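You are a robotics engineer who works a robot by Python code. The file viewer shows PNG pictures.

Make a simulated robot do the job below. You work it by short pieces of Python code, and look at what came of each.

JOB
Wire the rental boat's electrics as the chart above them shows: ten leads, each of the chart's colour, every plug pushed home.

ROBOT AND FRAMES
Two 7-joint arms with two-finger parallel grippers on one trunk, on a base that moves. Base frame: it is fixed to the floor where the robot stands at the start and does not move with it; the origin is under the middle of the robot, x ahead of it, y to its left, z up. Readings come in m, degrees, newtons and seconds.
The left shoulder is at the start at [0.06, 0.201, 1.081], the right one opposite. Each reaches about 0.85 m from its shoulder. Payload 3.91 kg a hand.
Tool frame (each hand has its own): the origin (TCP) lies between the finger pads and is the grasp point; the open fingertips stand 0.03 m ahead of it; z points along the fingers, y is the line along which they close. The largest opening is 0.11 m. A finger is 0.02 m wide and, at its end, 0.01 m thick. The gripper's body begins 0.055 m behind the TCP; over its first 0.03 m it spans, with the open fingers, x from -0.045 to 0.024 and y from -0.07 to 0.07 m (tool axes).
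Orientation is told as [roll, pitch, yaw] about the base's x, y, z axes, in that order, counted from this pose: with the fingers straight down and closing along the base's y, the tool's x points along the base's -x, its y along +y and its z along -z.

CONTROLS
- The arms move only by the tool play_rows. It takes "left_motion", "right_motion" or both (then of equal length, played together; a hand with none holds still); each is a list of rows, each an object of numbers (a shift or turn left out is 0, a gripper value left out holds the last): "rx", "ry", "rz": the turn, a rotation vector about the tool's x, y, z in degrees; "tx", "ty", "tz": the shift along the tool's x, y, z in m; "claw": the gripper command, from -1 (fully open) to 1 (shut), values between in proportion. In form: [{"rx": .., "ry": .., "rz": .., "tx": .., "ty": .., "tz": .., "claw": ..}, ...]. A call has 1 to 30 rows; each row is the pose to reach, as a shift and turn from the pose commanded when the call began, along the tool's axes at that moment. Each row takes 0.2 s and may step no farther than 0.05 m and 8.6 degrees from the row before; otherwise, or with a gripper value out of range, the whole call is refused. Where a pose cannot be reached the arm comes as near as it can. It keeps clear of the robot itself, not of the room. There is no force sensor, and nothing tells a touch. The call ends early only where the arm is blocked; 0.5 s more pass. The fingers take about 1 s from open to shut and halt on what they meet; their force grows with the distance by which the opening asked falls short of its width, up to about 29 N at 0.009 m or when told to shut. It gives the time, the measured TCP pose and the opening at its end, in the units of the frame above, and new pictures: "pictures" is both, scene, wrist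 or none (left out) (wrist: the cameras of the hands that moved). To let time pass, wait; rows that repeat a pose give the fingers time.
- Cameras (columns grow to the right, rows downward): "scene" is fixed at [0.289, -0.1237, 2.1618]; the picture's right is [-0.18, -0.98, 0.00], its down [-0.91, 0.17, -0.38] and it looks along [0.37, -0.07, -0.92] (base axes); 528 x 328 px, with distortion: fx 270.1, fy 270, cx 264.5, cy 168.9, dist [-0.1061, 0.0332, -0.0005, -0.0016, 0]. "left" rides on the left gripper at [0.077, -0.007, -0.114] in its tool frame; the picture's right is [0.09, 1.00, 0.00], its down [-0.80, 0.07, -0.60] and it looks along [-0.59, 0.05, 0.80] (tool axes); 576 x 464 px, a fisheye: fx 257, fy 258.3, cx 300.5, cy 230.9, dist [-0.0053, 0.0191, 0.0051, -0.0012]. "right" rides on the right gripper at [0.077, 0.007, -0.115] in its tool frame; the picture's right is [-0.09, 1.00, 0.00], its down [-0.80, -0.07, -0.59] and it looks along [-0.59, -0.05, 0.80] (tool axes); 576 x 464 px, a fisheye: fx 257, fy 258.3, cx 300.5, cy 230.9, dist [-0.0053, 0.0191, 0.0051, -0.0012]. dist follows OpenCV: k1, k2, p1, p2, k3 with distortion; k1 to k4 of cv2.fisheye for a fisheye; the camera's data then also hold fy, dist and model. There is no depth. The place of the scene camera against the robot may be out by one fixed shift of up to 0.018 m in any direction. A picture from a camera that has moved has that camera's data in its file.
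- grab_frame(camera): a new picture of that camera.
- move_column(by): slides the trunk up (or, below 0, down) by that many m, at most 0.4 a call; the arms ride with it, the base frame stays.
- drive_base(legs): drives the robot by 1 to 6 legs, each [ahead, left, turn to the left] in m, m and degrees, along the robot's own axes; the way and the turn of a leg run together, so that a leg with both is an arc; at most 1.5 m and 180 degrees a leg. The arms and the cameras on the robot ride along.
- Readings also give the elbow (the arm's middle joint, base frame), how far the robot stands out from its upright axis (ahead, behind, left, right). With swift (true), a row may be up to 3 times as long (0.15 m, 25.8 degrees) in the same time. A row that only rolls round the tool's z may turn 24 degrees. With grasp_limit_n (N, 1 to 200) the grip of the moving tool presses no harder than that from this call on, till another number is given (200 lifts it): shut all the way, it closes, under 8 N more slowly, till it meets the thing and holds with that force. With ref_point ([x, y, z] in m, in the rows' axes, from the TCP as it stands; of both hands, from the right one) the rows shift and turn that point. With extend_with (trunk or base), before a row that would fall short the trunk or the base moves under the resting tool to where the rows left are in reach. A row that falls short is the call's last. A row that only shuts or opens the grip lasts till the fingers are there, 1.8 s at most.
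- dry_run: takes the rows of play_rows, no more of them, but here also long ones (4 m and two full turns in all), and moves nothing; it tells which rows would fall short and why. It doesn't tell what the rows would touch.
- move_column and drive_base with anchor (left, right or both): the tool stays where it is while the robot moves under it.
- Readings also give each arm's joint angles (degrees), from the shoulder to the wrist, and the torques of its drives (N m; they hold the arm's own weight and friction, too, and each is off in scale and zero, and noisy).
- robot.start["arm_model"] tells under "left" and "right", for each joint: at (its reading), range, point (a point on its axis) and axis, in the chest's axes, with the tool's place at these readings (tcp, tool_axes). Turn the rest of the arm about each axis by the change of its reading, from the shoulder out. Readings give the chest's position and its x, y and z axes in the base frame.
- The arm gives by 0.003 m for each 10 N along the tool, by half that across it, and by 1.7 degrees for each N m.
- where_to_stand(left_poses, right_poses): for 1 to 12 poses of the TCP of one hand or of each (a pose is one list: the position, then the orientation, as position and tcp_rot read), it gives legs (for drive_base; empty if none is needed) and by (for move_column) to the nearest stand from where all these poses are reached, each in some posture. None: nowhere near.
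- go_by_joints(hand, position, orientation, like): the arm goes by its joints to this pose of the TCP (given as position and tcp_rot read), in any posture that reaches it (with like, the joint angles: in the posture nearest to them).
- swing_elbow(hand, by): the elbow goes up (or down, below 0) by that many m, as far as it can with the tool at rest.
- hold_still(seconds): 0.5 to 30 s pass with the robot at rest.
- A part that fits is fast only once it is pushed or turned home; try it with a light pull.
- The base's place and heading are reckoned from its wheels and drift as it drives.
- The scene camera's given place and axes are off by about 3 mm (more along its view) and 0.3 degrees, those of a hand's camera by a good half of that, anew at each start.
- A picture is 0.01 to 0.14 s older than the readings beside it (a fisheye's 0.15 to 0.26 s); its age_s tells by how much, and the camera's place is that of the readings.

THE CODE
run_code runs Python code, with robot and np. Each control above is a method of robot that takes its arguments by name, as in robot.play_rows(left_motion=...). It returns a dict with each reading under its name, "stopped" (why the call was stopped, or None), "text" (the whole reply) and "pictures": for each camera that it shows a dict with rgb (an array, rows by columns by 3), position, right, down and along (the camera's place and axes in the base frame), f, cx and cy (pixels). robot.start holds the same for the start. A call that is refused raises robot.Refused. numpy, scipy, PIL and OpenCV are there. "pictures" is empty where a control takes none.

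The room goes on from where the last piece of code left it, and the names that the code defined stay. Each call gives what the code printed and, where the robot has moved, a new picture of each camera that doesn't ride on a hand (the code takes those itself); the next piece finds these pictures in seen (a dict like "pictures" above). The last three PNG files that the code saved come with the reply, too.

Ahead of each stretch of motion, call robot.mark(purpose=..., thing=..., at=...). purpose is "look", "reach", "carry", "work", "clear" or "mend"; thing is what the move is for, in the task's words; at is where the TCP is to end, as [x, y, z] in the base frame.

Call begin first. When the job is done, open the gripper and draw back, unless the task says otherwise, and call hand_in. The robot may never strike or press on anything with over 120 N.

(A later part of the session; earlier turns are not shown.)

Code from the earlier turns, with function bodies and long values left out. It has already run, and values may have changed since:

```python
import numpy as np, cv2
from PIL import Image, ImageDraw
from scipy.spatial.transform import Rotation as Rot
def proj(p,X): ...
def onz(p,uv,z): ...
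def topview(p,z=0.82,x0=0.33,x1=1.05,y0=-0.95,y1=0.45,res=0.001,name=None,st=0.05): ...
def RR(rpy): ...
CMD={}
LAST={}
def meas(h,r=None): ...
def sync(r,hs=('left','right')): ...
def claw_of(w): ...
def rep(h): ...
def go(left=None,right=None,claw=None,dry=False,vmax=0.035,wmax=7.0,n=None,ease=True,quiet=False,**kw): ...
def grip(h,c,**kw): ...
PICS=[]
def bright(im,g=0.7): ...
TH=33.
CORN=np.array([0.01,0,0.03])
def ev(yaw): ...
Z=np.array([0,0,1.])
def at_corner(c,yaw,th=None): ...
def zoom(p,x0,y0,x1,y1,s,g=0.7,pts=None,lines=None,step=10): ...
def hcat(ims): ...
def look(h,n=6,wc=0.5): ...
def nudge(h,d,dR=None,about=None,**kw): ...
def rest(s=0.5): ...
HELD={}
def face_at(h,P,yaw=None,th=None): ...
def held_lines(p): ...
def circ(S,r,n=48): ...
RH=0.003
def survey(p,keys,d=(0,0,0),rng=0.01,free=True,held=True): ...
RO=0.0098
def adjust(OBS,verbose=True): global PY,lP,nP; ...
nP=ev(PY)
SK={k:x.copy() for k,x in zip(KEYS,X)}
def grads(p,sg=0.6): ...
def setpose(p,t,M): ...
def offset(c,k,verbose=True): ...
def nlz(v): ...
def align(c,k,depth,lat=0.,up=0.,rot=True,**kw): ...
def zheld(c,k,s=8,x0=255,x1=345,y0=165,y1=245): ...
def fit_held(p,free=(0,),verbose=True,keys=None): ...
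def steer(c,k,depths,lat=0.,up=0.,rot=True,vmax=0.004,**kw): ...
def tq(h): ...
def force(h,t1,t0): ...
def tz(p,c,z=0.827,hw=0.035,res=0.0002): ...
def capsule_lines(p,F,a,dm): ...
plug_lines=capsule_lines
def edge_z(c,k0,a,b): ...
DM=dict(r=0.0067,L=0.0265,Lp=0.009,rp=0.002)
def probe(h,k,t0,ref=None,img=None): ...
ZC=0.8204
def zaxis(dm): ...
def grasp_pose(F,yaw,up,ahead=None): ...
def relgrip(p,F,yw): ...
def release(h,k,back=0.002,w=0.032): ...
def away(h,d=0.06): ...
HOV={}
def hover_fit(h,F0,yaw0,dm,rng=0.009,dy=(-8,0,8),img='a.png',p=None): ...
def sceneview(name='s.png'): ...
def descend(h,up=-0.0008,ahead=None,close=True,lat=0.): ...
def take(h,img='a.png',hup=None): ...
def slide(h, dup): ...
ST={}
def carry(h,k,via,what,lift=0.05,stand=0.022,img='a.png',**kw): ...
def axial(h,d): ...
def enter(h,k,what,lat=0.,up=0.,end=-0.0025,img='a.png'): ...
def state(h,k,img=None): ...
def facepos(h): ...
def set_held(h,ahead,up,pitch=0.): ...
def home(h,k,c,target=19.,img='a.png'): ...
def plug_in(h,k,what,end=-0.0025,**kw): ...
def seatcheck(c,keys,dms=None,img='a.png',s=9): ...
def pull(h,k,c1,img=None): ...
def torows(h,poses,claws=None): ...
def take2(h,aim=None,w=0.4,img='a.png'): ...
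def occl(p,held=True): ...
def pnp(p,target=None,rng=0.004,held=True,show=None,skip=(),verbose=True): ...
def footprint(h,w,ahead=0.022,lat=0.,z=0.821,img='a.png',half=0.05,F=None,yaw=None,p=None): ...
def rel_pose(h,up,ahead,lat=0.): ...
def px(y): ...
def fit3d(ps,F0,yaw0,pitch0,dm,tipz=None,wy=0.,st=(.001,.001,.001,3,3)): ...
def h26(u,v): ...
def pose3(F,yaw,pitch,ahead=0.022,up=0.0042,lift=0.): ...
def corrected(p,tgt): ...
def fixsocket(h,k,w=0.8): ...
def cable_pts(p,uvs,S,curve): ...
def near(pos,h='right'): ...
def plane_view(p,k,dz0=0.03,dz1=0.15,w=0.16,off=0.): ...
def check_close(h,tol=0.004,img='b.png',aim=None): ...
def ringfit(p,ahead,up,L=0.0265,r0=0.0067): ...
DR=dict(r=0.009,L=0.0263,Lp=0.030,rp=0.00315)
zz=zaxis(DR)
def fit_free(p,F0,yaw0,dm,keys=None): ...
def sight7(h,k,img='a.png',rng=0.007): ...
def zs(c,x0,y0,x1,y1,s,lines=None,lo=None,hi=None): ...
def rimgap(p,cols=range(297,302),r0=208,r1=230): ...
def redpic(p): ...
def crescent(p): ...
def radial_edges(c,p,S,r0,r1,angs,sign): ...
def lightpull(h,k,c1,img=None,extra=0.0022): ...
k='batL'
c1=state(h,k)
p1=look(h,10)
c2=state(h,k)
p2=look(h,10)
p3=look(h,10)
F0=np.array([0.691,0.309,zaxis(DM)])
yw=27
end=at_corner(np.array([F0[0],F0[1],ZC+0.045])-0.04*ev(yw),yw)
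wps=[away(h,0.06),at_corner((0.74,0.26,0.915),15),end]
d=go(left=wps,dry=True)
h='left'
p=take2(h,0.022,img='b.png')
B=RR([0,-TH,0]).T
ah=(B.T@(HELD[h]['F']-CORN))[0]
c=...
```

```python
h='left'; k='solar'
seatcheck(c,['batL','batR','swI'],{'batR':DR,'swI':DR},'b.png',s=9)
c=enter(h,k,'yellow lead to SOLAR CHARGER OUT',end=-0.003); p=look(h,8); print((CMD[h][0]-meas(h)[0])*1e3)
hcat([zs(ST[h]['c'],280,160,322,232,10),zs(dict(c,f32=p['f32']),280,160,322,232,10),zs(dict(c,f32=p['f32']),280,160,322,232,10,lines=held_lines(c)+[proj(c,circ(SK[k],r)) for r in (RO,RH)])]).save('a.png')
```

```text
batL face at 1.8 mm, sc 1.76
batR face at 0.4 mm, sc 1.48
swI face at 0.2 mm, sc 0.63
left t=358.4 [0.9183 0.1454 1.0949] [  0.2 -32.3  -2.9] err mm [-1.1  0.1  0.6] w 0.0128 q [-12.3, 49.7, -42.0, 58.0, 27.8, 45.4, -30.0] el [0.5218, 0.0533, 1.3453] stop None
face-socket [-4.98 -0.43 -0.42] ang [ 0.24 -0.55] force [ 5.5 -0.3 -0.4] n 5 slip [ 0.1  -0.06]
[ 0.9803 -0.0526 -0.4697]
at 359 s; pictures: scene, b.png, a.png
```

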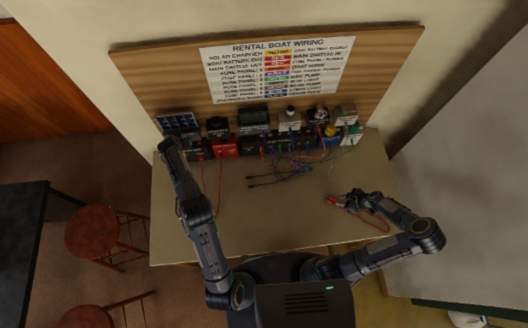

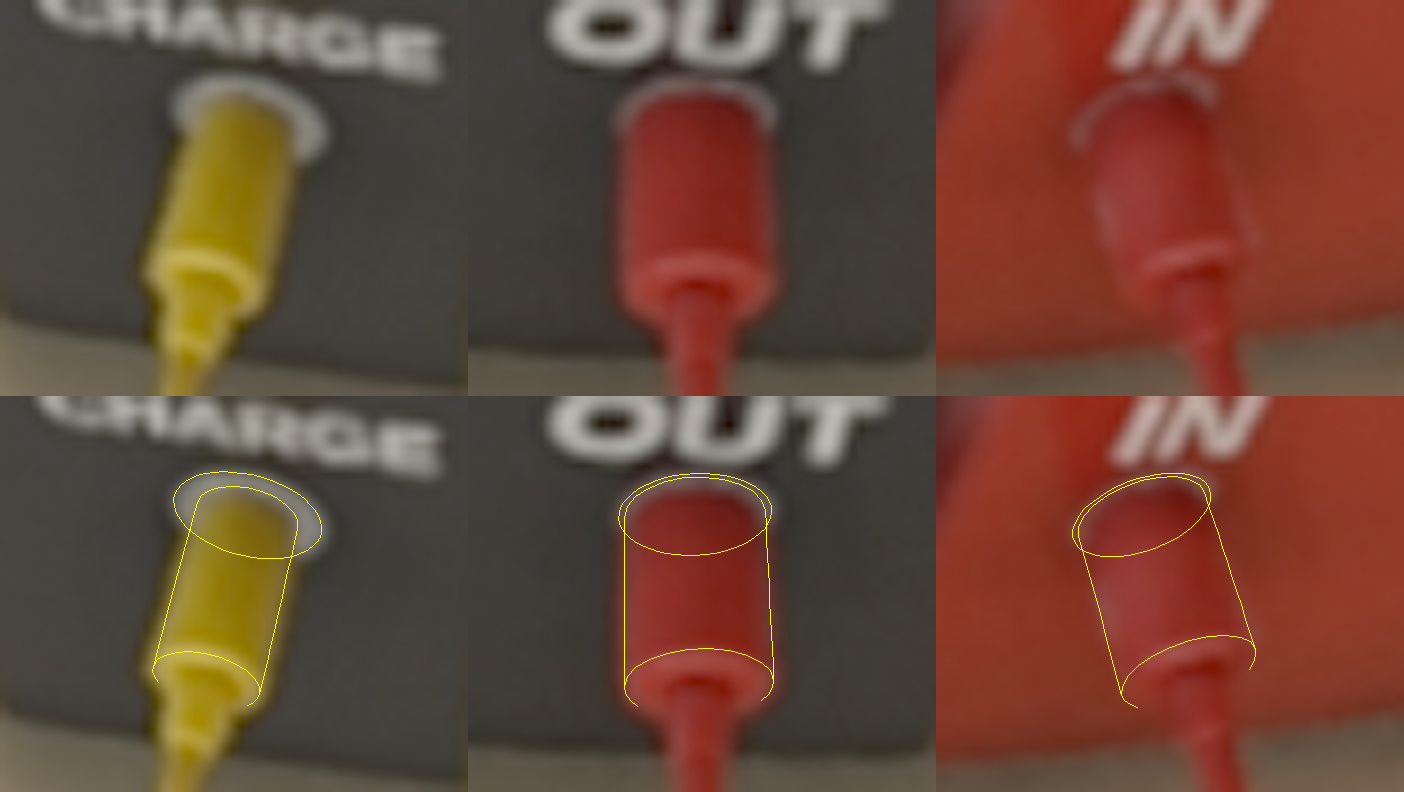

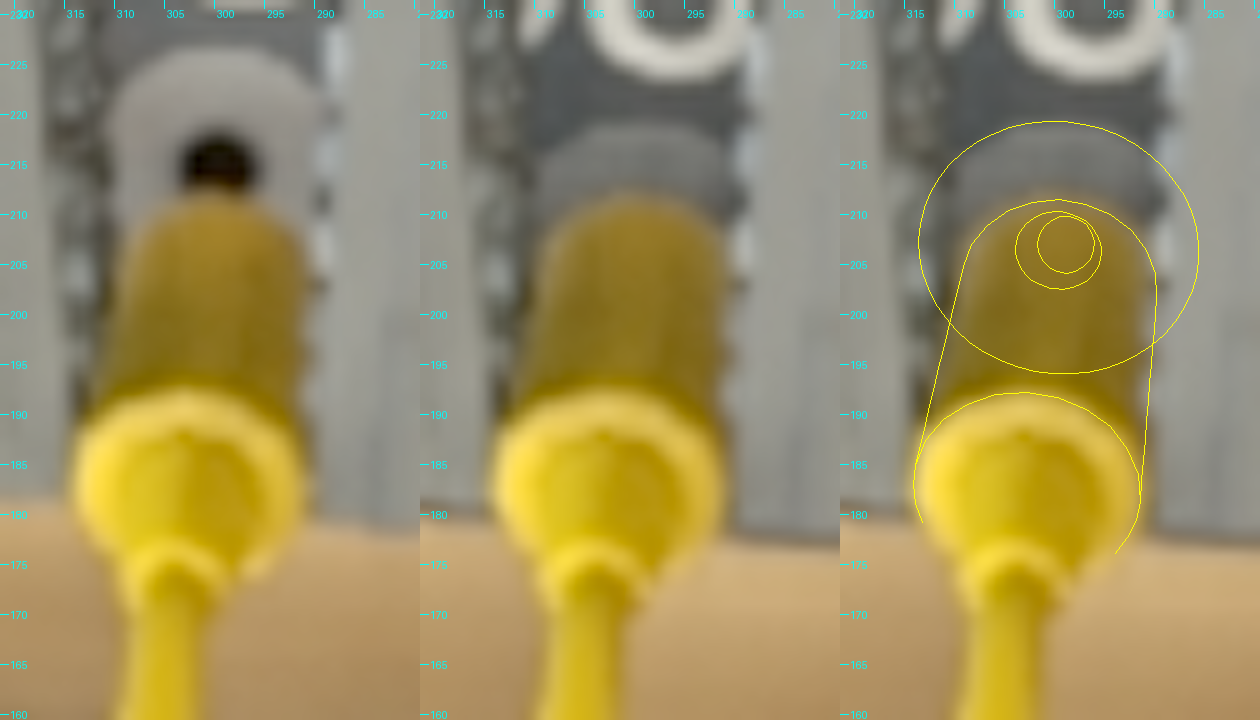

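```python
nudge(h,0.011*nP,ease=False,n=4,quiet=True); rest(); c1=state(h,k); p1=look(h,8); print((CMD[h][0]-meas(h)[0])*1e3)
ims=[zs(dict(c1,f32=p1['f32']),280,160,322,232,10)]
if c1['force'][0]>13 and c1['o'][0]>-0.0015:
    c3=lightpull(h,k,c1,extra=0.0032); p3=look(h,8); ims.append(zs(dict(c3,f32=p3['f32']),280,160,322,232,10))
hcat(ims).save('a.png')
h2_='right'; Rh=look('right',10); print(meas('right')); 
hcat([zoom(Rh,240,110,360,215,7),Image.fromarray(Rh['rgb'][::-1,::-1]).resize((913,735),Image.LANCZOS)]).save('b.png')
```

```text
face-socket [ 0.64 -0.07 -0.32] ang [ 0.06 -1.5 ] force [14.9  0.9  3.9] n 5 slip [0.36 0.18]
[ 4.9635 -0.6593  0.0303]
face-socket [ 0.64  0.02 -0.36] ang [0.15 0.02] force [-2.4 -1.  -0.8] n 5 slip [0.26 0.03]
moved under the pull -0.01 mm
(array([ 0.5808, -0.5532,  0.9056]), array([[-0.5436, -0.7646,  0.3463],
       [-0.6387,  0.6445,  0.4204],
       [-0.5446,  0.0073, -0.8386]]))
at 362 s; pictures: scene, a.png, b.png
```

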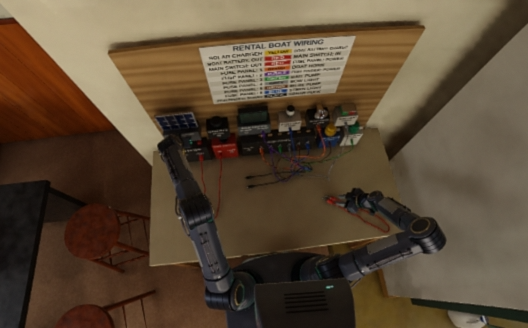

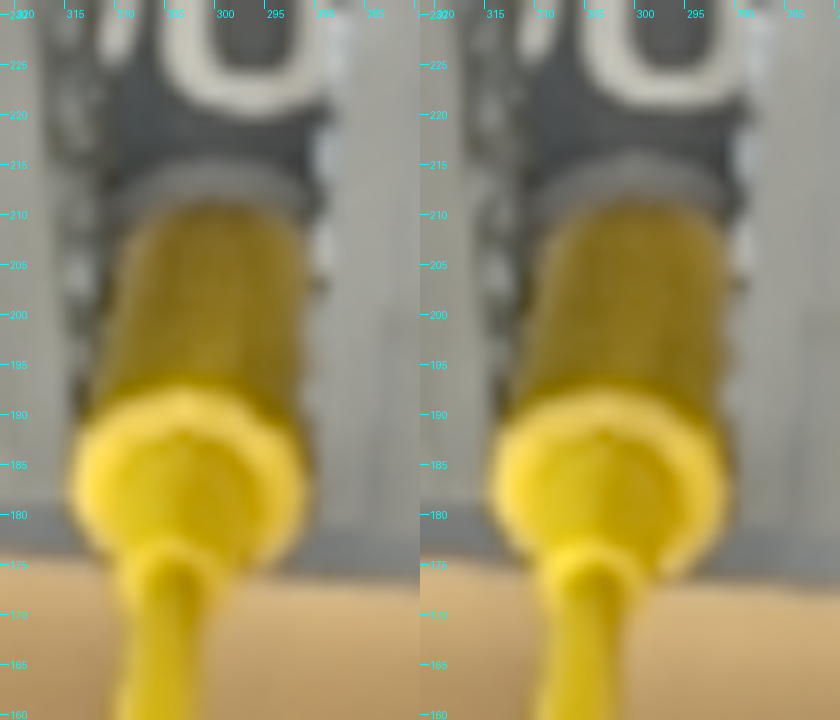

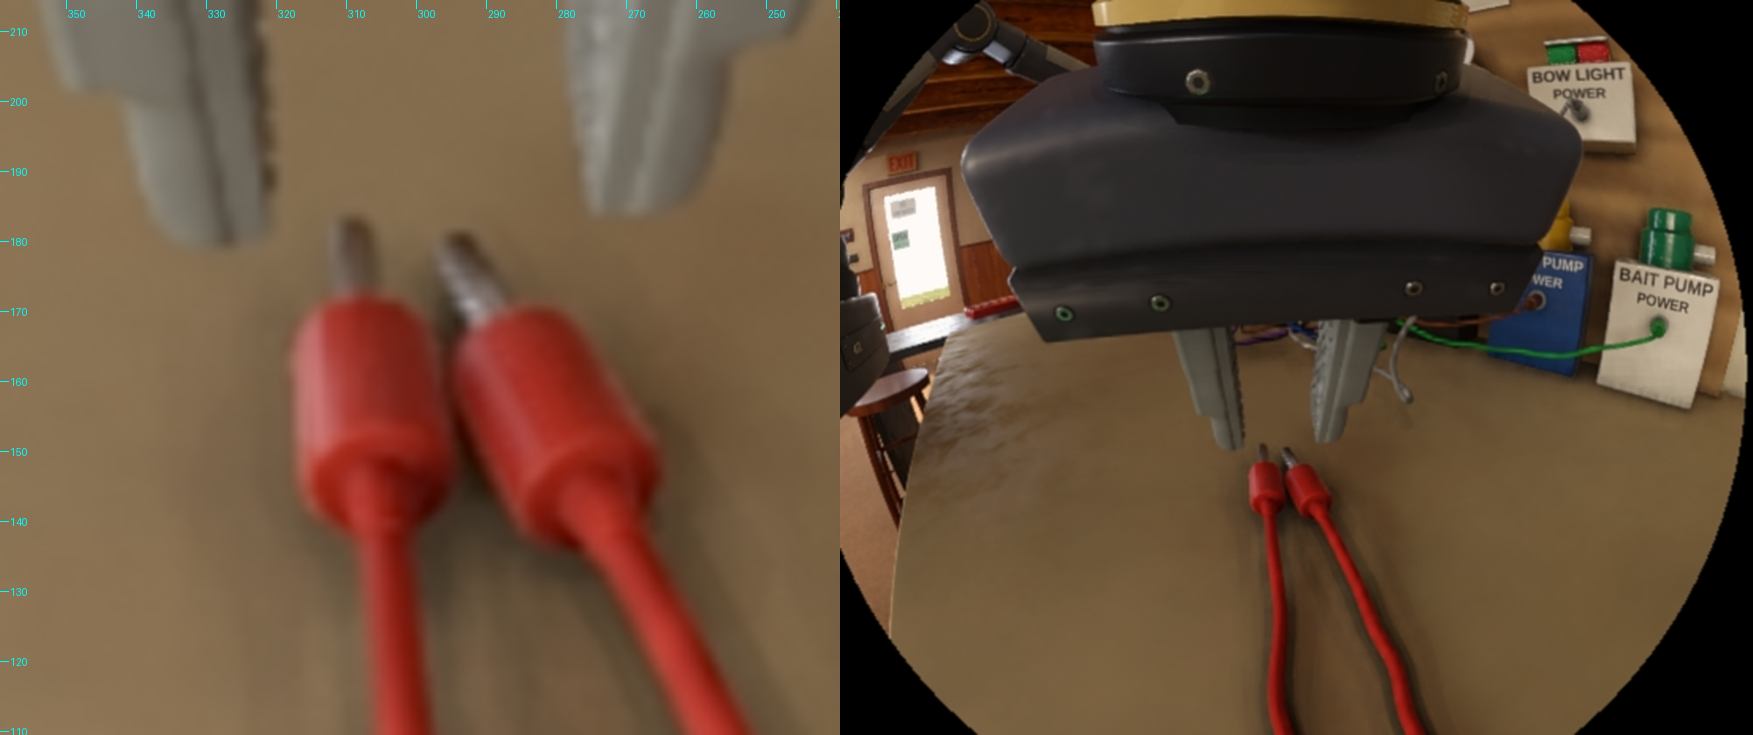

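```python
def axis_from(p,tip,rear,z):
    a1=onz(p,np.array(tip,float),z); a2=onz(p,np.array(rear,float),z); d=a1-a2; yw=np.degrees(np.arctan2(d[1],d[0])); return a1,a2,yw,np.linalg.norm(d)
A=axis_from(Rh,(309,180.3),(305.8,145),zz); B_=axis_from(Rh,(294.2,178.3),(275.3,144),zz); print(A,B_,sep='\n')
for uv in ((303.5,130),(302.5,115),(267,130),(259,115)): print(uv,onz(Rh,np.array(uv,float),zz-0.0015))
F1=A[1]+ev(A[2])*0.0253; F2=B_[1]+ev(B_[2])*0.0253; print(F1,F2)
zoom(Rh,250,115,330,195,10,lines=plug_lines(Rh,F1,ev(A[2]),DR)+plug_lines(Rh,F2,ev(B_[2]),DR)).save('a.png')
HOV['right']=dict(p=Rh,F=F2,yaw=B_[2],dm=DR,tq=tq('right'))
footprint('right',0.0145,ahead=0.048,img='b.png')
```

```text
(array([ 0.6292, -0.4833,  0.827 ]), array([ 0.5948, -0.5242,  0.827 ]), np.float64(49.96774746684744), np.float64(0.0534978995524873))
(array([ 0.636 , -0.4966,  0.827 ]), array([ 0.6096, -0.5431,  0.827 ]), np.float64(60.3935840699072), np.float64(0.053407653705342215))
(303.5, 130) [ 0.585  -0.537   0.8255]
(302.5, 115) [ 0.5747 -0.5487  0.8255]
(267, 130) [ 0.6026 -0.5573  0.8255]
(259, 115) [ 0.5942 -0.5714  0.8255]
[ 0.6111 -0.5049  0.827 ] [ 0.6221 -0.5211  0.827 ]
at 362 s; pictures: a.png, b.png
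```

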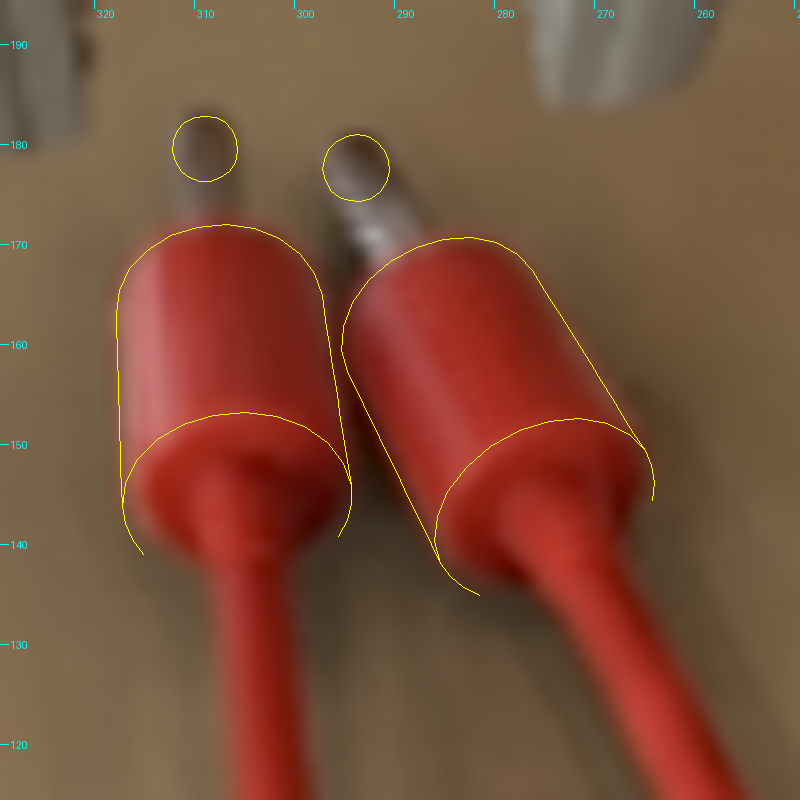

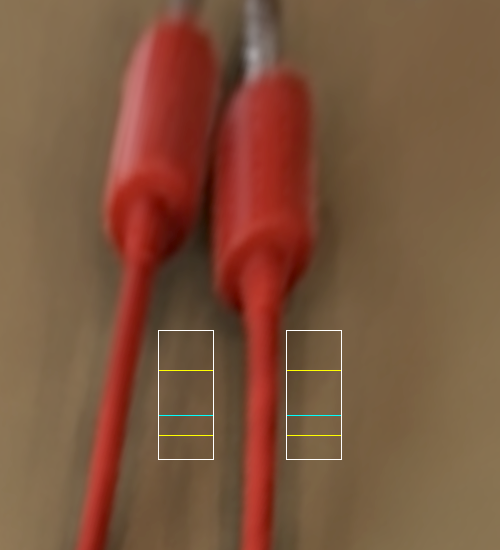

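```python
h='left'
end=at_corner((0.76,0.16,1.10),5)
robot.mark(purpose='clear',thing='yellow lead at SOLAR CHARGER OUT',at=end[0].tolist())
release(h,'solar',back=0.002,w=0.03)
go(left=[away(h,0.06),end])
h='right'; sync(LAST['r'],['right']); Rh=look(h); HOV[h]['p']=Rh; HOV[h]['tq']=tq(h)
pe=rel_pose(h,0.002,0.047); pf=rel_pose(h,0.0008,0.0225)
robot.mark(purpose='reach',thing='red lead, plug for FUSE PANEL POWER',at=pf[0].tolist())
p0,R0_=CMD[h]; d=pe[0]-p0; P=[]; print(d)
for fh,fv in ((.4,.15),(.8,.42),(1,.72),(1,.92),(1,1)):
    P.append((p0+np.array([d[0]*fh,d[1]*fh,d[2]*fv]),R0_@Rot.from_rotvec(Rot.from_matrix(R0_.T@pe[1]).as_rotvec()*fh).as_matrix()))
P+=[(pe[0]+(pf[0]-pe[0])*f,pe[1]) for f in (0,0.02,0.17,0.5,0.85,1)]
r=robot.play_rows(right_motion=torows(h,P,[claw_of(0.016)]*6+[claw_of(0.052)]*5)); LAST['r']=r; CMD[h]=P[-1]; rep(h); rest(); print(force(h,tq(h),HOV[h]['tq']))
p=look(h); print(relgrip(p,HOV[h]['F'],HOV[h]['yaw']))
zoom(p,220,130,380,250,7,lines=plug_lines(p,HOV[h]['F'],ev(HOV[h]['yaw']),DR)).save('a.png'); Rb=p
```

```text
open 0.0297
left t=365.6 [0.7504 0.1614 1.1286] [  0.1 -33.    4.8] err mm [-1.7  2.1 -2. ] w 0.0297 q [-36.4, 22.9, -58.1, 98.4, 15.2, 30.9, -24.6] el [0.3744, 0.0633, 1.4406] stop None
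[ 0.0142 -0.0162 -0.0521]
right t=368.4 [ 0.6063 -0.5465  0.8527] [ -0.2 -33.1  60.8] err mm [-0.7  1.6  0.4] w 0.0519 q [67.5, 45.2, 29.0, 103.8, -4.4, 30.6, -106.7] el [0.3614, -0.6607, 1.2708] stop None
[-0.6 -0.5  3.4]
[22.1 -0.8  1.1 -0.3]
at 369 s; pictures: scene, a.png
```

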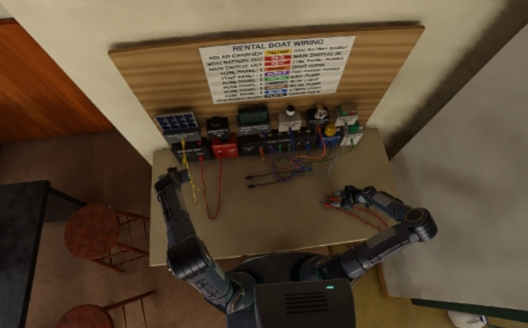

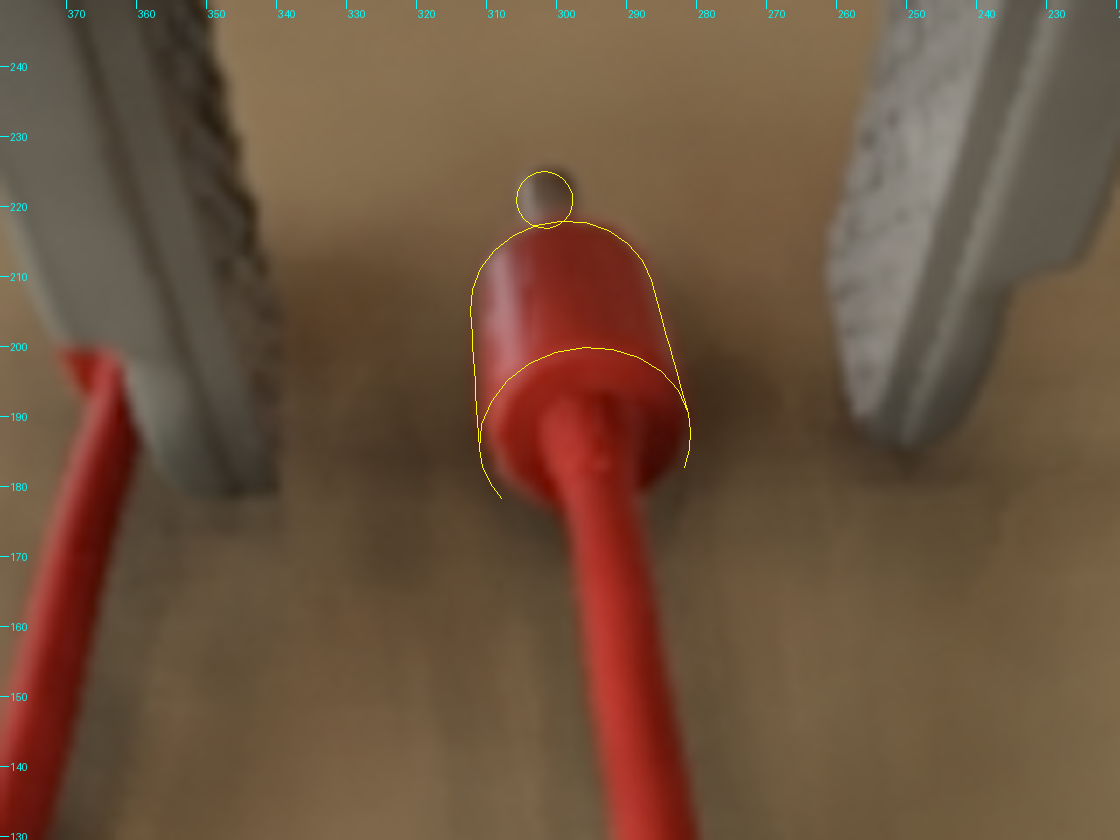

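```python
h='right'
p0,R0_=CMD[h]; P=[(p0+ev(150.4)*-0.0007-Z*0.0012,R0_)]
r=robot.play_rows(right_motion=torows(h,P,[claw_of(0.03)])); LAST['r']=r; CMD[h]=P[-1]
grip(h,1.0); rest(); print(force(h,tq(h),HOV[h]['tq']))
p=take2(h,0.0225); fit_held(redpic(p),(0,1)); zoom(p,255,155,345,245,7,lines=held_lines(p)).save('b.png')
B=RR([0,-TH,0]).T; ah=(B.T@(HELD[h]['F']-CORN))[0]
if 0.020<ah<0.026 and 0.014<LAST['r']['right_grip_width']<0.018:
    c=carry(h,'fP',[(0.645,-0.38,0.93,50),(0.71,-0.20,0.94,25),(0.82,-0.147,0.90,0)],'red lead to FUSE PANEL POWER',lift=0.05,stand=0.046)
    if c is not None:
        p=look(h,8); c2=dict(c,f32=p['f32'])
        hcat([zs(c2,286,205,318,250,14),zs(c2,286,205,318,250,14,lines=held_lines(c)+[proj(c,circ(SK['fP'],r)) for r in (RO,RH)])]).save('c.png')
```

```text
right t=370.7 [ 0.6081 -0.5478  0.8524] [ -0.1 -33.1  60.6] err mm [0.5 0.6 1.3] w 0.0163 q [67.3, 45.3, 28.9, 103.4, -4.4, 30.9, -106.5] el [0.3651, -0.6654, 1.2686] stop None
[-0.7 -0.6  3.5]
held: face from corner [21.8  0.   6.5] corner z 0.8213 sc 1.02
held [22.   0.   6.3]
held fit (0, 1) [ 0.51 -0.35] sc 1.06 (from 1.03)
20 rows: every row is in reach
right t=375.7 [ 0.8591 -0.1453  0.911 ] [ -0.2 -33.3  -3. ] err mm [-1.5  1.8  0. ] w 0.0 q [-53.4, 87.6, -62.2, 70.4, 55.5, 28.5, -0.5] el [0.4717, -0.1235, 1.2308] stop None
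pnp d [-2.7 -1.5  1. ] [-0.04  0.04 -0.02] sd [0.2 0.2 0.2] swO(-0.0,0.1) puck(0.0,-0.1) f5(0.3,-0.0) f4(-0.0,0.2) stern(-0.0,0.0) batL(0.1,0.1) f3(0.0,-0.1) f2(-0.2,-0.1) f1(-0.2,-0.2)
face-socket (in,left,up) mm [-47.16   1.2    0.64] yaw,pitch [0.04 0.23]
held fit (0, 1) [-0.11  1.63] sc 0.50 (from 0.32)
held fit (0, 1, 3) [ -8.86   1.71 -18.9 ] sc 0.62 (from 0.32)
at 376 s; pictures: scene, b.png, a.png, c.png
```

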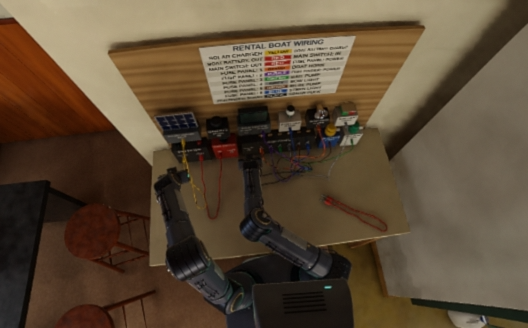

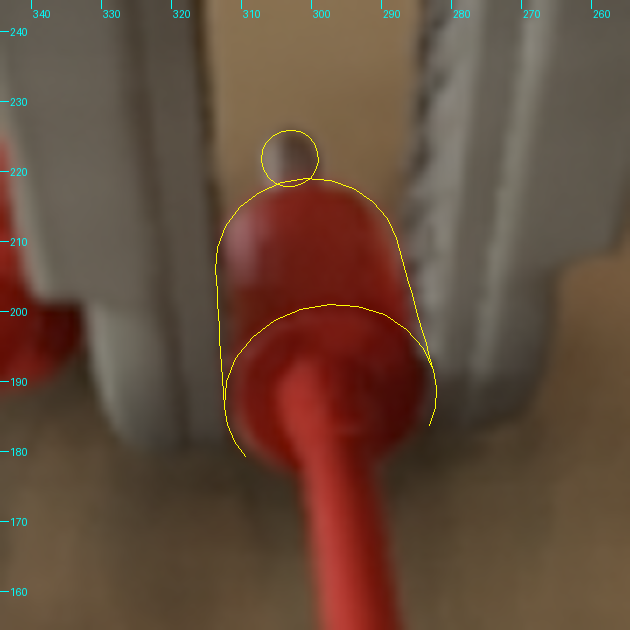

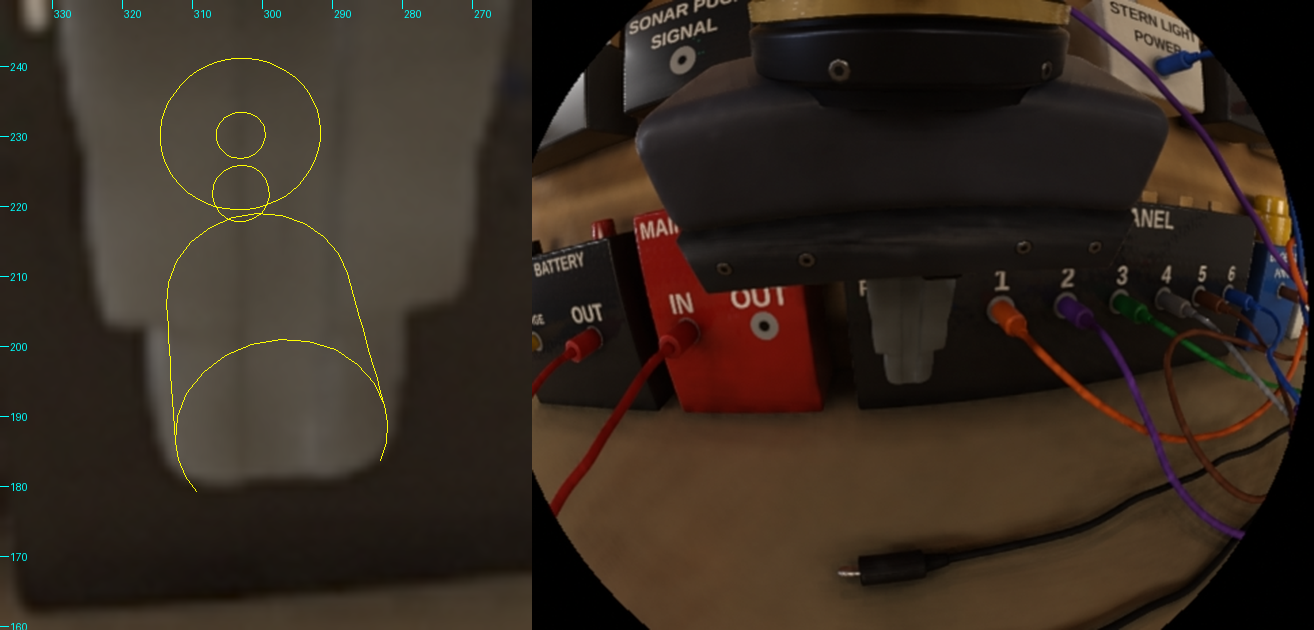

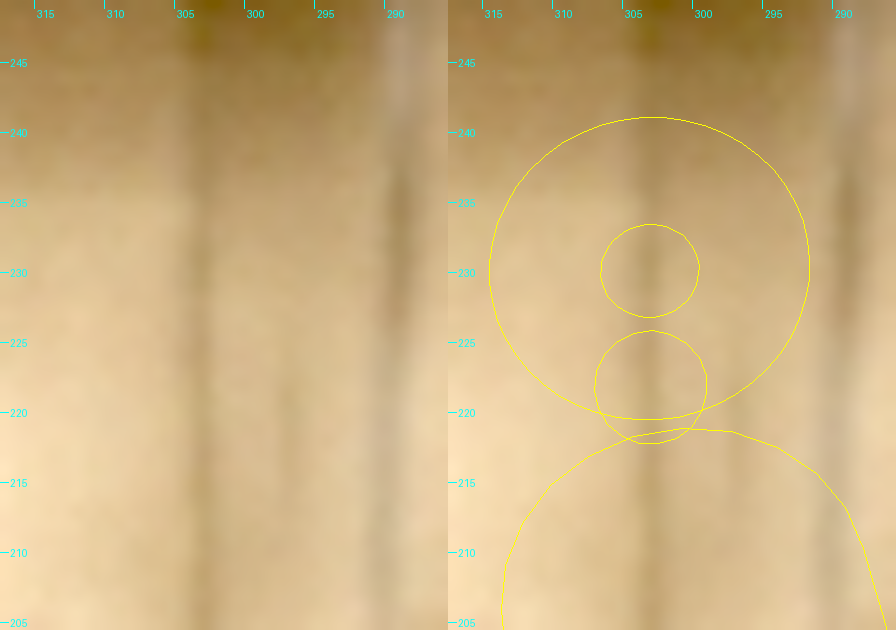

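```python
HELD['right']=None
ps=sceneview()
old=[p for p in PICS if p['hand']=='scene'][-2]
hcat([bright(topview(q,z=0.827,x0=0.36,x1=0.72,y0=-0.82,y1=-0.42,res=0.0006),0.75) for q in (old,ps)]).save('a.png')
print(LAST['r']['text'][:1500])
```

```text
time: 376.2
left_position: [0.7513, 0.1631, 1.1283]
left_tcp_rot: [0.1, -33.0, 4.6]
left_grip_width: 0.0297
left_joint angles: [-36.9, 22.7, -58.6, 98.4, 14.8, 31.2, -24.3]
left_joint torques: [-3.36, -6.74, -0.36, -5.65, 0.16, -0.52, 0.1]
left_elbow: [0.3716, 0.062, 1.4429]
right_position: [0.8588, -0.1455, 0.9108]
right_tcp_rot: [-0.2, -33.3, -3.0]
right_grip_width: 0.0
right_joint angles: [-53.4, 87.5, -62.2, 70.5, 55.7, 28.4, -0.8]
right_joint torques: [-5.33, -18.53, -4.72, -3.16, 0.01, -0.77, 0.02]
right_elbow: [0.4717, -0.1235, 1.2308]
trunk travel left (down, up): [-0.565, 0.025]
robot x, y, heading: [0.2081, -0.1731, 0.3]
stands out: [0.675, 0.287, 0.389, 0.297]
chest position: [0.2125, -0.1711, 1.1252]
chest axes: [[1.0, 0.0014, -0.0021], [-0.0014, 1.0, -0.0011], [0.0021, 0.0011, 1.0]]
at 376 s; pictures: s.png, a.png
```

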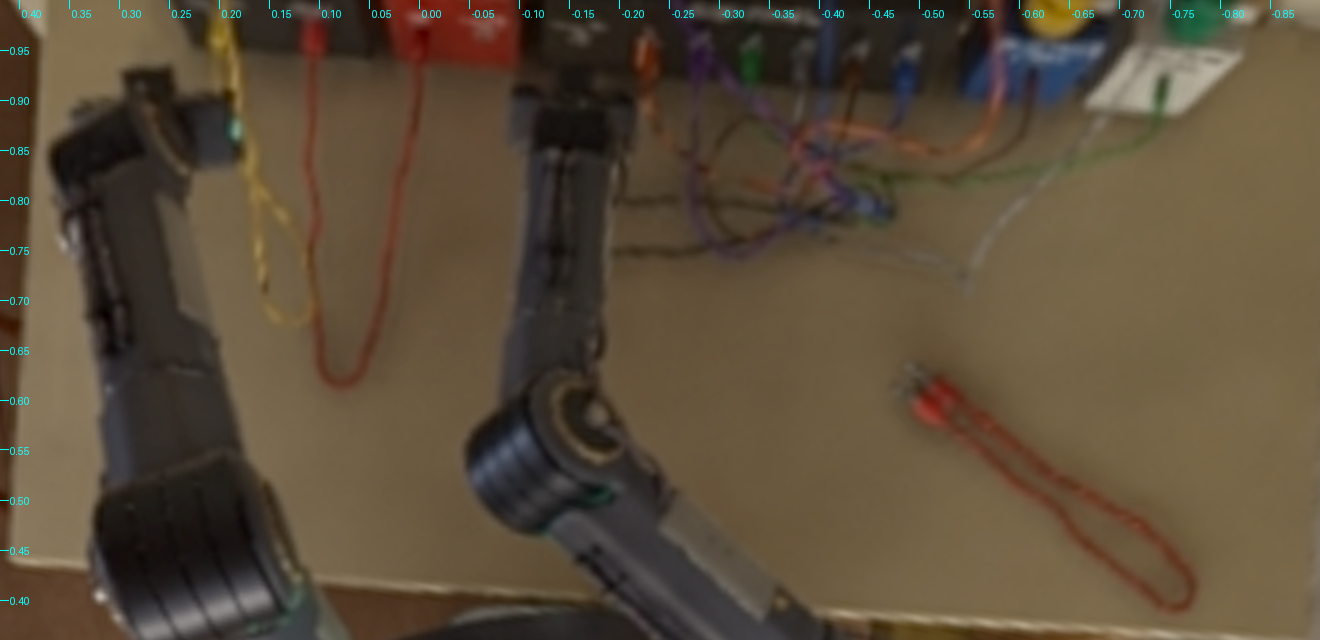

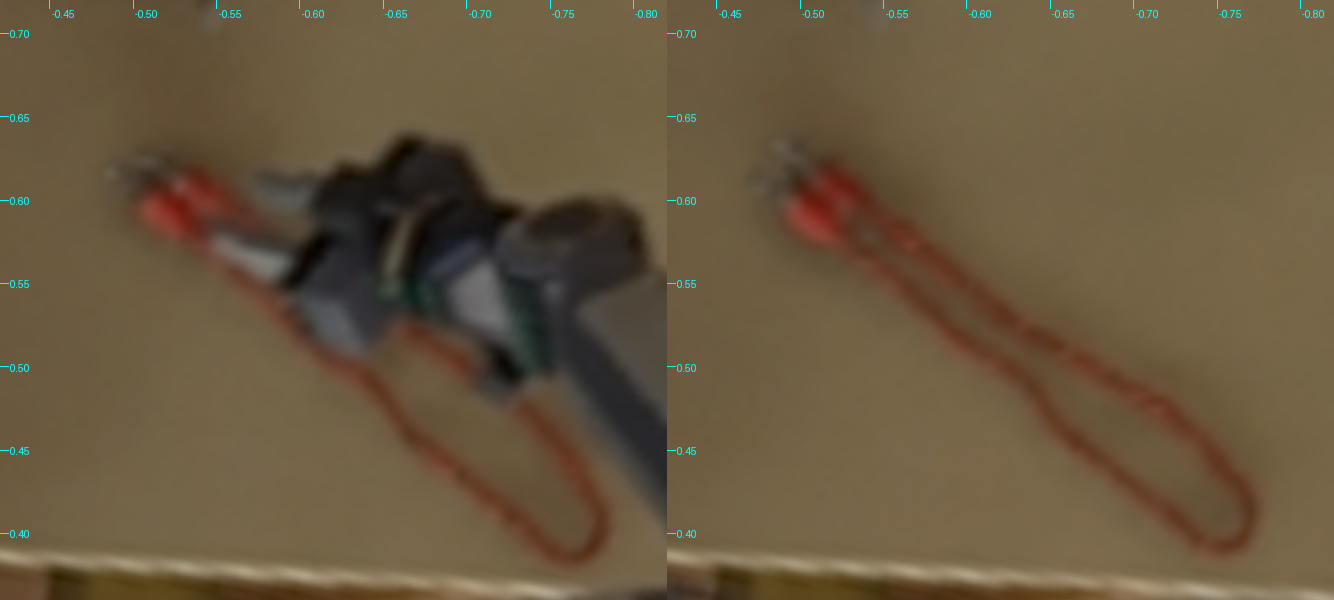

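```python
h='right'
F0=np.array([0.622,-0.505,zz]); yw=52
end=at_corner(np.array([F0[0],F0[1],ZC+0.04])-0.05*ev(yw),yw)
wps=[at_corner((0.76,-0.17,0.94),8),at_corner((0.62,-0.38,0.93),38),end]
d=go(right=wps,dry=True)
if 'every row is in reach' in d['text']:
    robot.mark(purpose='mend',thing='red lead, plug that slipped out',at=end[0].tolist())
    go(right=wps,claw={h:claw_of(0.018)}); rest()
    Rh=look(h,10)
    hcat([zoom(Rh,250,110,360,215,7),Image.fromarray(Rh['rgb'][::-1,::-1]).resize((913,735),Image.LANCZOS)]).save('b.png')
```

```text
18 rows: every row is in reach
right t=380.3 [ 0.5867 -0.5495  0.8932] [ -0.3 -33.   52.6] err mm [0.4 1.2 2.2] w 0.0181 q [76.8, 37.9, 37.7, 111.8, -6.5, 27.8, -97.6] el [0.3193, -0.6561, 1.3014] stop None
at 381 s; pictures: scene, b.png
```

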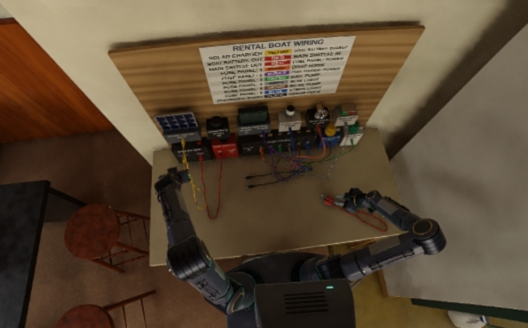

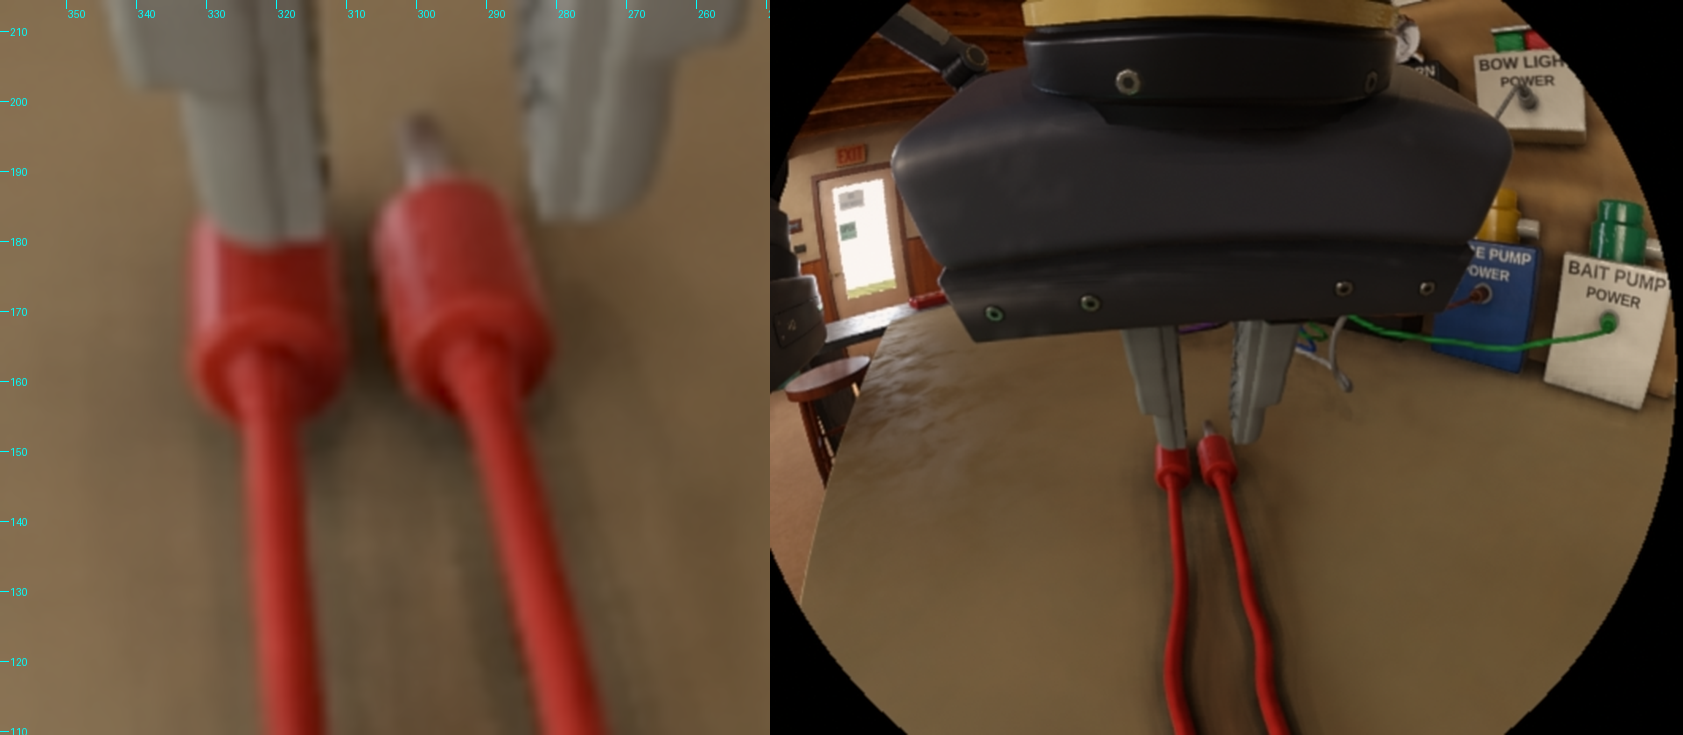

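```python
h='right'
B_=axis_from(Rh,(300,194.8),(292.2,163.3),zz); print(B_); F2=B_[1]+ev(B_[2])*0.0253
HOV[h]=dict(p=Rh,F=F2,yaw=B_[2],dm=DR,tq=tq(h)); footprint(h,0.013,ahead=0.047,img='b.png')
pe=rel_pose(h,0.0015,0.047); pf=rel_pose(h,-0.0003,0.0228)
robot.mark(purpose='mend',thing='red lead, plug for FUSE PANEL POWER',at=pf[0].tolist())
p0,R0_=CMD[h]; d=pe[0]-p0; P=[]; print(d,B_[2])
for fh,fv in ((.5,.2),(.9,.55),(1,.85),(1,1)):
    P.append((p0+np.array([d[0]*fh,d[1]*fh,d[2]*fv]),R0_@Rot.from_rotvec(Rot.from_matrix(R0_.T@pe[1]).as_rotvec()*fh).as_matrix()))
P+=[(pe[0]+(pf[0]-pe[0])*f,pe[1]) for f in (0,0.02,0.17,0.5,0.85,1)]
if abs(B_[2]-53)<8:
    r=robot.play_rows(right_motion=torows(h,P,[claw_of(0.013)]*5+[claw_of(0.054)]*5)); LAST['r']=r; CMD[h]=P[-1]; rep(h); rest(); print(force(h,tq(h),HOV[h]['tq']))
    p=look(h); print(relgrip(p,HOV[h]['F'],HOV[h]['yaw']))
    zoom(p,220,130,380,250,7,lines=plug_lines(p,HOV[h]['F'],ev(HOV[h]['yaw']),DR)).save('a.png'); Rb2=p
```

```text
(array([ 0.6423, -0.4821,  0.827 ]), array([ 0.6121, -0.5246,  0.827 ]), np.float64(54.623125945671276), np.float64(0.052115853002232135))
[ 0.0089  0.0011 -0.0398] 54.623125945671276
right t=383.6 [ 0.6077 -0.5301  0.8515] [  0.  -33.1  54.6] err mm [-1.5 -0.3  2.1] w 0.0538 q [69.3, 45.7, 32.6, 108.2, -10.1, 23.7, -95.6] el [0.3566, -0.6665, 1.2674] stop None
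[ 0.5  1.7 -1.4]
[23.   0.6 -0.3  0.1]
at 384 s; pictures: scene, b.png, a.png
```

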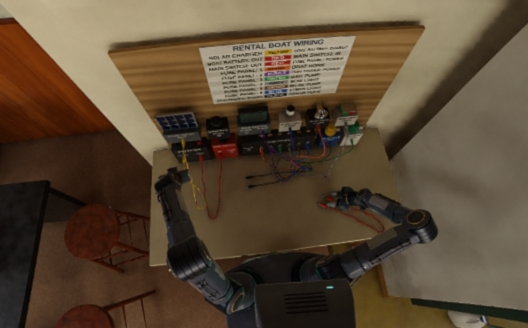

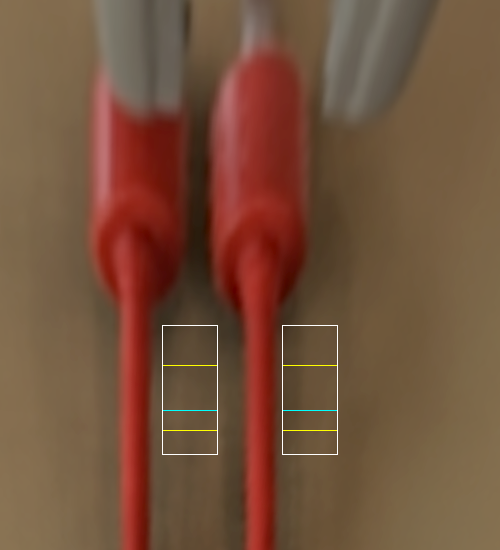

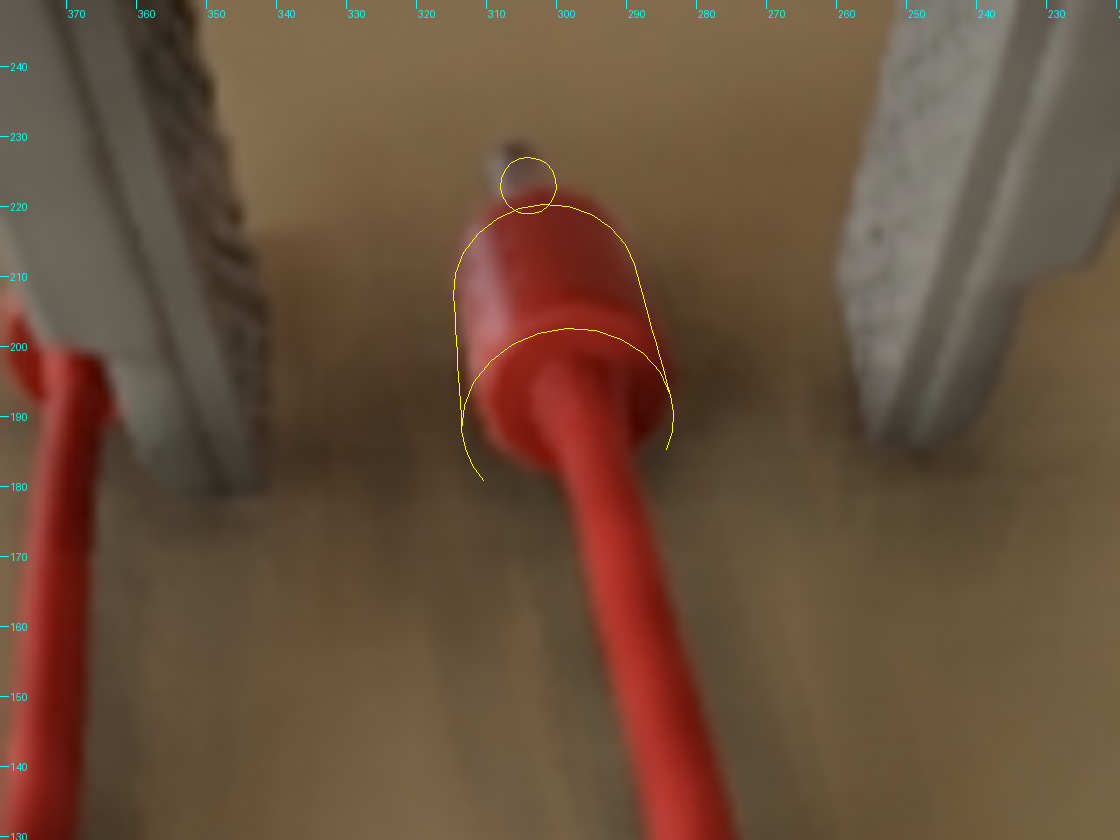

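```python
h='right'
B_=axis_from(Rb2,(305.5,225.6),(297,193.6),zz); print(B_); F2=B_[1]+ev(B_[2])*0.0253
HOV[h].update(p=Rb2,F=F2,yaw=B_[2]); print(relgrip(Rb2,F2,B_[2]))
pf=rel_pose(h,-0.0005,0.0228); print((pf[0]-CMD[h][0])*1e3)
r=robot.play_rows(right_motion=torows(h,[pf],[claw_of(0.034)])); LAST['r']=r; CMD[h]=pf
grip(h,1.0); rest(); print(force(h,tq(h),HOV[h]['tq']))
p=take2(h,0.0228); fit_held(redpic(p),(0,1)); i1=zoom(p,255,155,345,245,7,lines=held_lines(p)); Rg=p
B=RR([0,-TH,0]).T; ah=(B.T@(HELD[h]['F']-CORN))[0]; ims=[i1]
if 0.020<ah<0.026 and 0.014<LAST['r']['right_grip_width']<0.018:
    p0,R0_=CMD[h]; e=face_at(h,(0.635,-0.46,0.885),52)
    robot.mark(purpose='carry',thing='red lead to FUSE PANEL POWER',at=face_at(h,SK['fP']-0.046*nP)[0].tolist())
    go(right=[(p0+[0,0,0.03],R0_),e],vmax=0.025); rest(); p=look(h); ims.append(zoom(p,255,155,345,245,7,lines=held_lines(p)))
hcat(ims).save('a.png')
```

```text
(array([ 0.645 , -0.4768,  0.827 ]), array([ 0.6158, -0.5216,  0.827 ]), np.float64(56.88751625205302), np.float64(0.05346852331746669))
[27.6 -0.3 -0.3  2.4]
[ 3.5495  3.3701 -0.2109]
right t=385.8 [ 0.6112 -0.5274  0.8508] [ -0.  -32.9  56.9] err mm [-1.6 -1.   1.6] w 0.0164 q [68.2, 46.0, 32.5, 107.3, -11.0, 25.3, -96.1] el [0.3591, -0.6665, 1.2639] stop None
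[-0.4  1.2 -0.5]
held: face from corner [24.1  0.   6.5] corner z 0.8196 sc 1.05
held [23.6  0.   6.8]
held fit (0, 1) [ 0.5  -0.05] sc 1.05 (from 1.05)
right t=387.7 [ 0.6149 -0.4844  0.9083] [  0.1 -33.2  52.2] err mm [-0.7  0.4 -0.5] w 0.0164 q [63.8, 35.5, 34.1, 116.9, -4.9, 20.6, -88.2] el [0.357, -0.6328, 1.3189] stop None
at 388 s; pictures: scene, a.png
```

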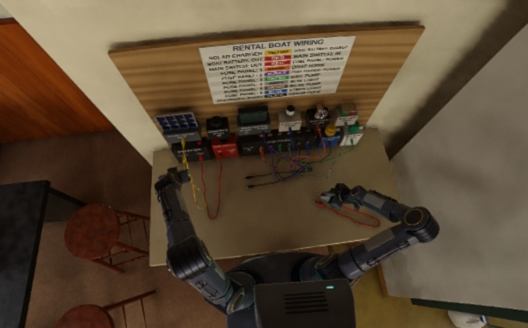

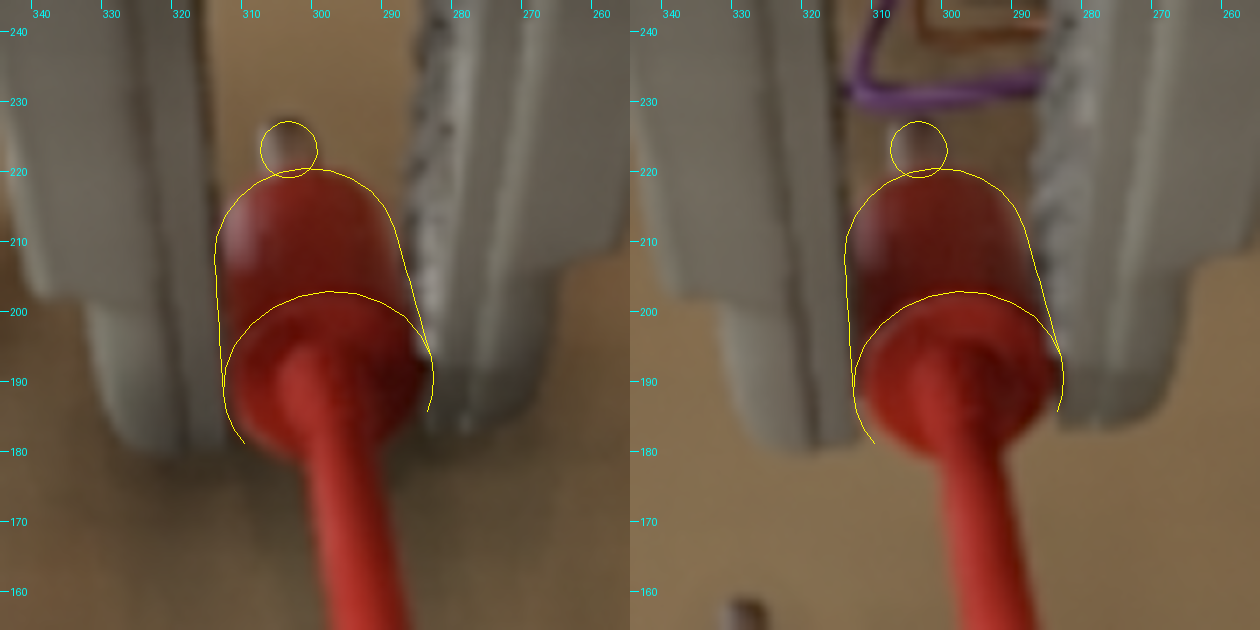

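```python
c=carry(h,'fP',[(0.655,-0.35,0.925,45),(0.72,-0.19,0.935,22),(0.82,-0.147,0.90,0)],'red lead to FUSE PANEL POWER',lift=0,stand=0.046)
if c is not None:
    p=look(h,8); c2=dict(c,f32=p['f32'])
    hcat([zs(c2,286,205,318,250,14),zs(c2,286,205,318,250,14,lines=held_lines(c)+[proj(c,circ(SK['fP'],r)) for r in (RO,RH)])]).save('c.png')
```

```text
16 rows: every row is in reach
right t=392.0 [ 0.8597 -0.1447  0.9109] [  0.  -33.3  -3.1] err mm [-0.4  2.   0.9] w 0.0164 q [-53.7, 88.1, -62.6, 70.5, 56.8, 28.5, -1.1] el [0.472, -0.1187, 1.226] stop None
pnp d [-3.6 -0.8  0. ] [-0.09  0.04 -0.02] sd [0.2 0.2 0.2] swO(0.0,0.1) fP(-0.2,0.0) puck(0.0,-0.1) f5(0.4,-0.0) f4(-0.1,0.1) stern(-0.2,-0.0) batL(0.2,0.1) f3(0.2,0.0) f2(-0.2,-0.1) f1(-0.3,-0.1)
face-socket (in,left,up) mm [-46.89   3.41  -0.3 ] yaw,pitch [0.04 0.24]
held fit (0, 1) [-0.38 -0.24] sc 0.78 (from 0.78)
held fit (0, 1, 3) [ 0.24 -0.25  1.  ] sc 0.79 (from 0.78)
at 393 s; pictures: scene, a.png, c.png
```

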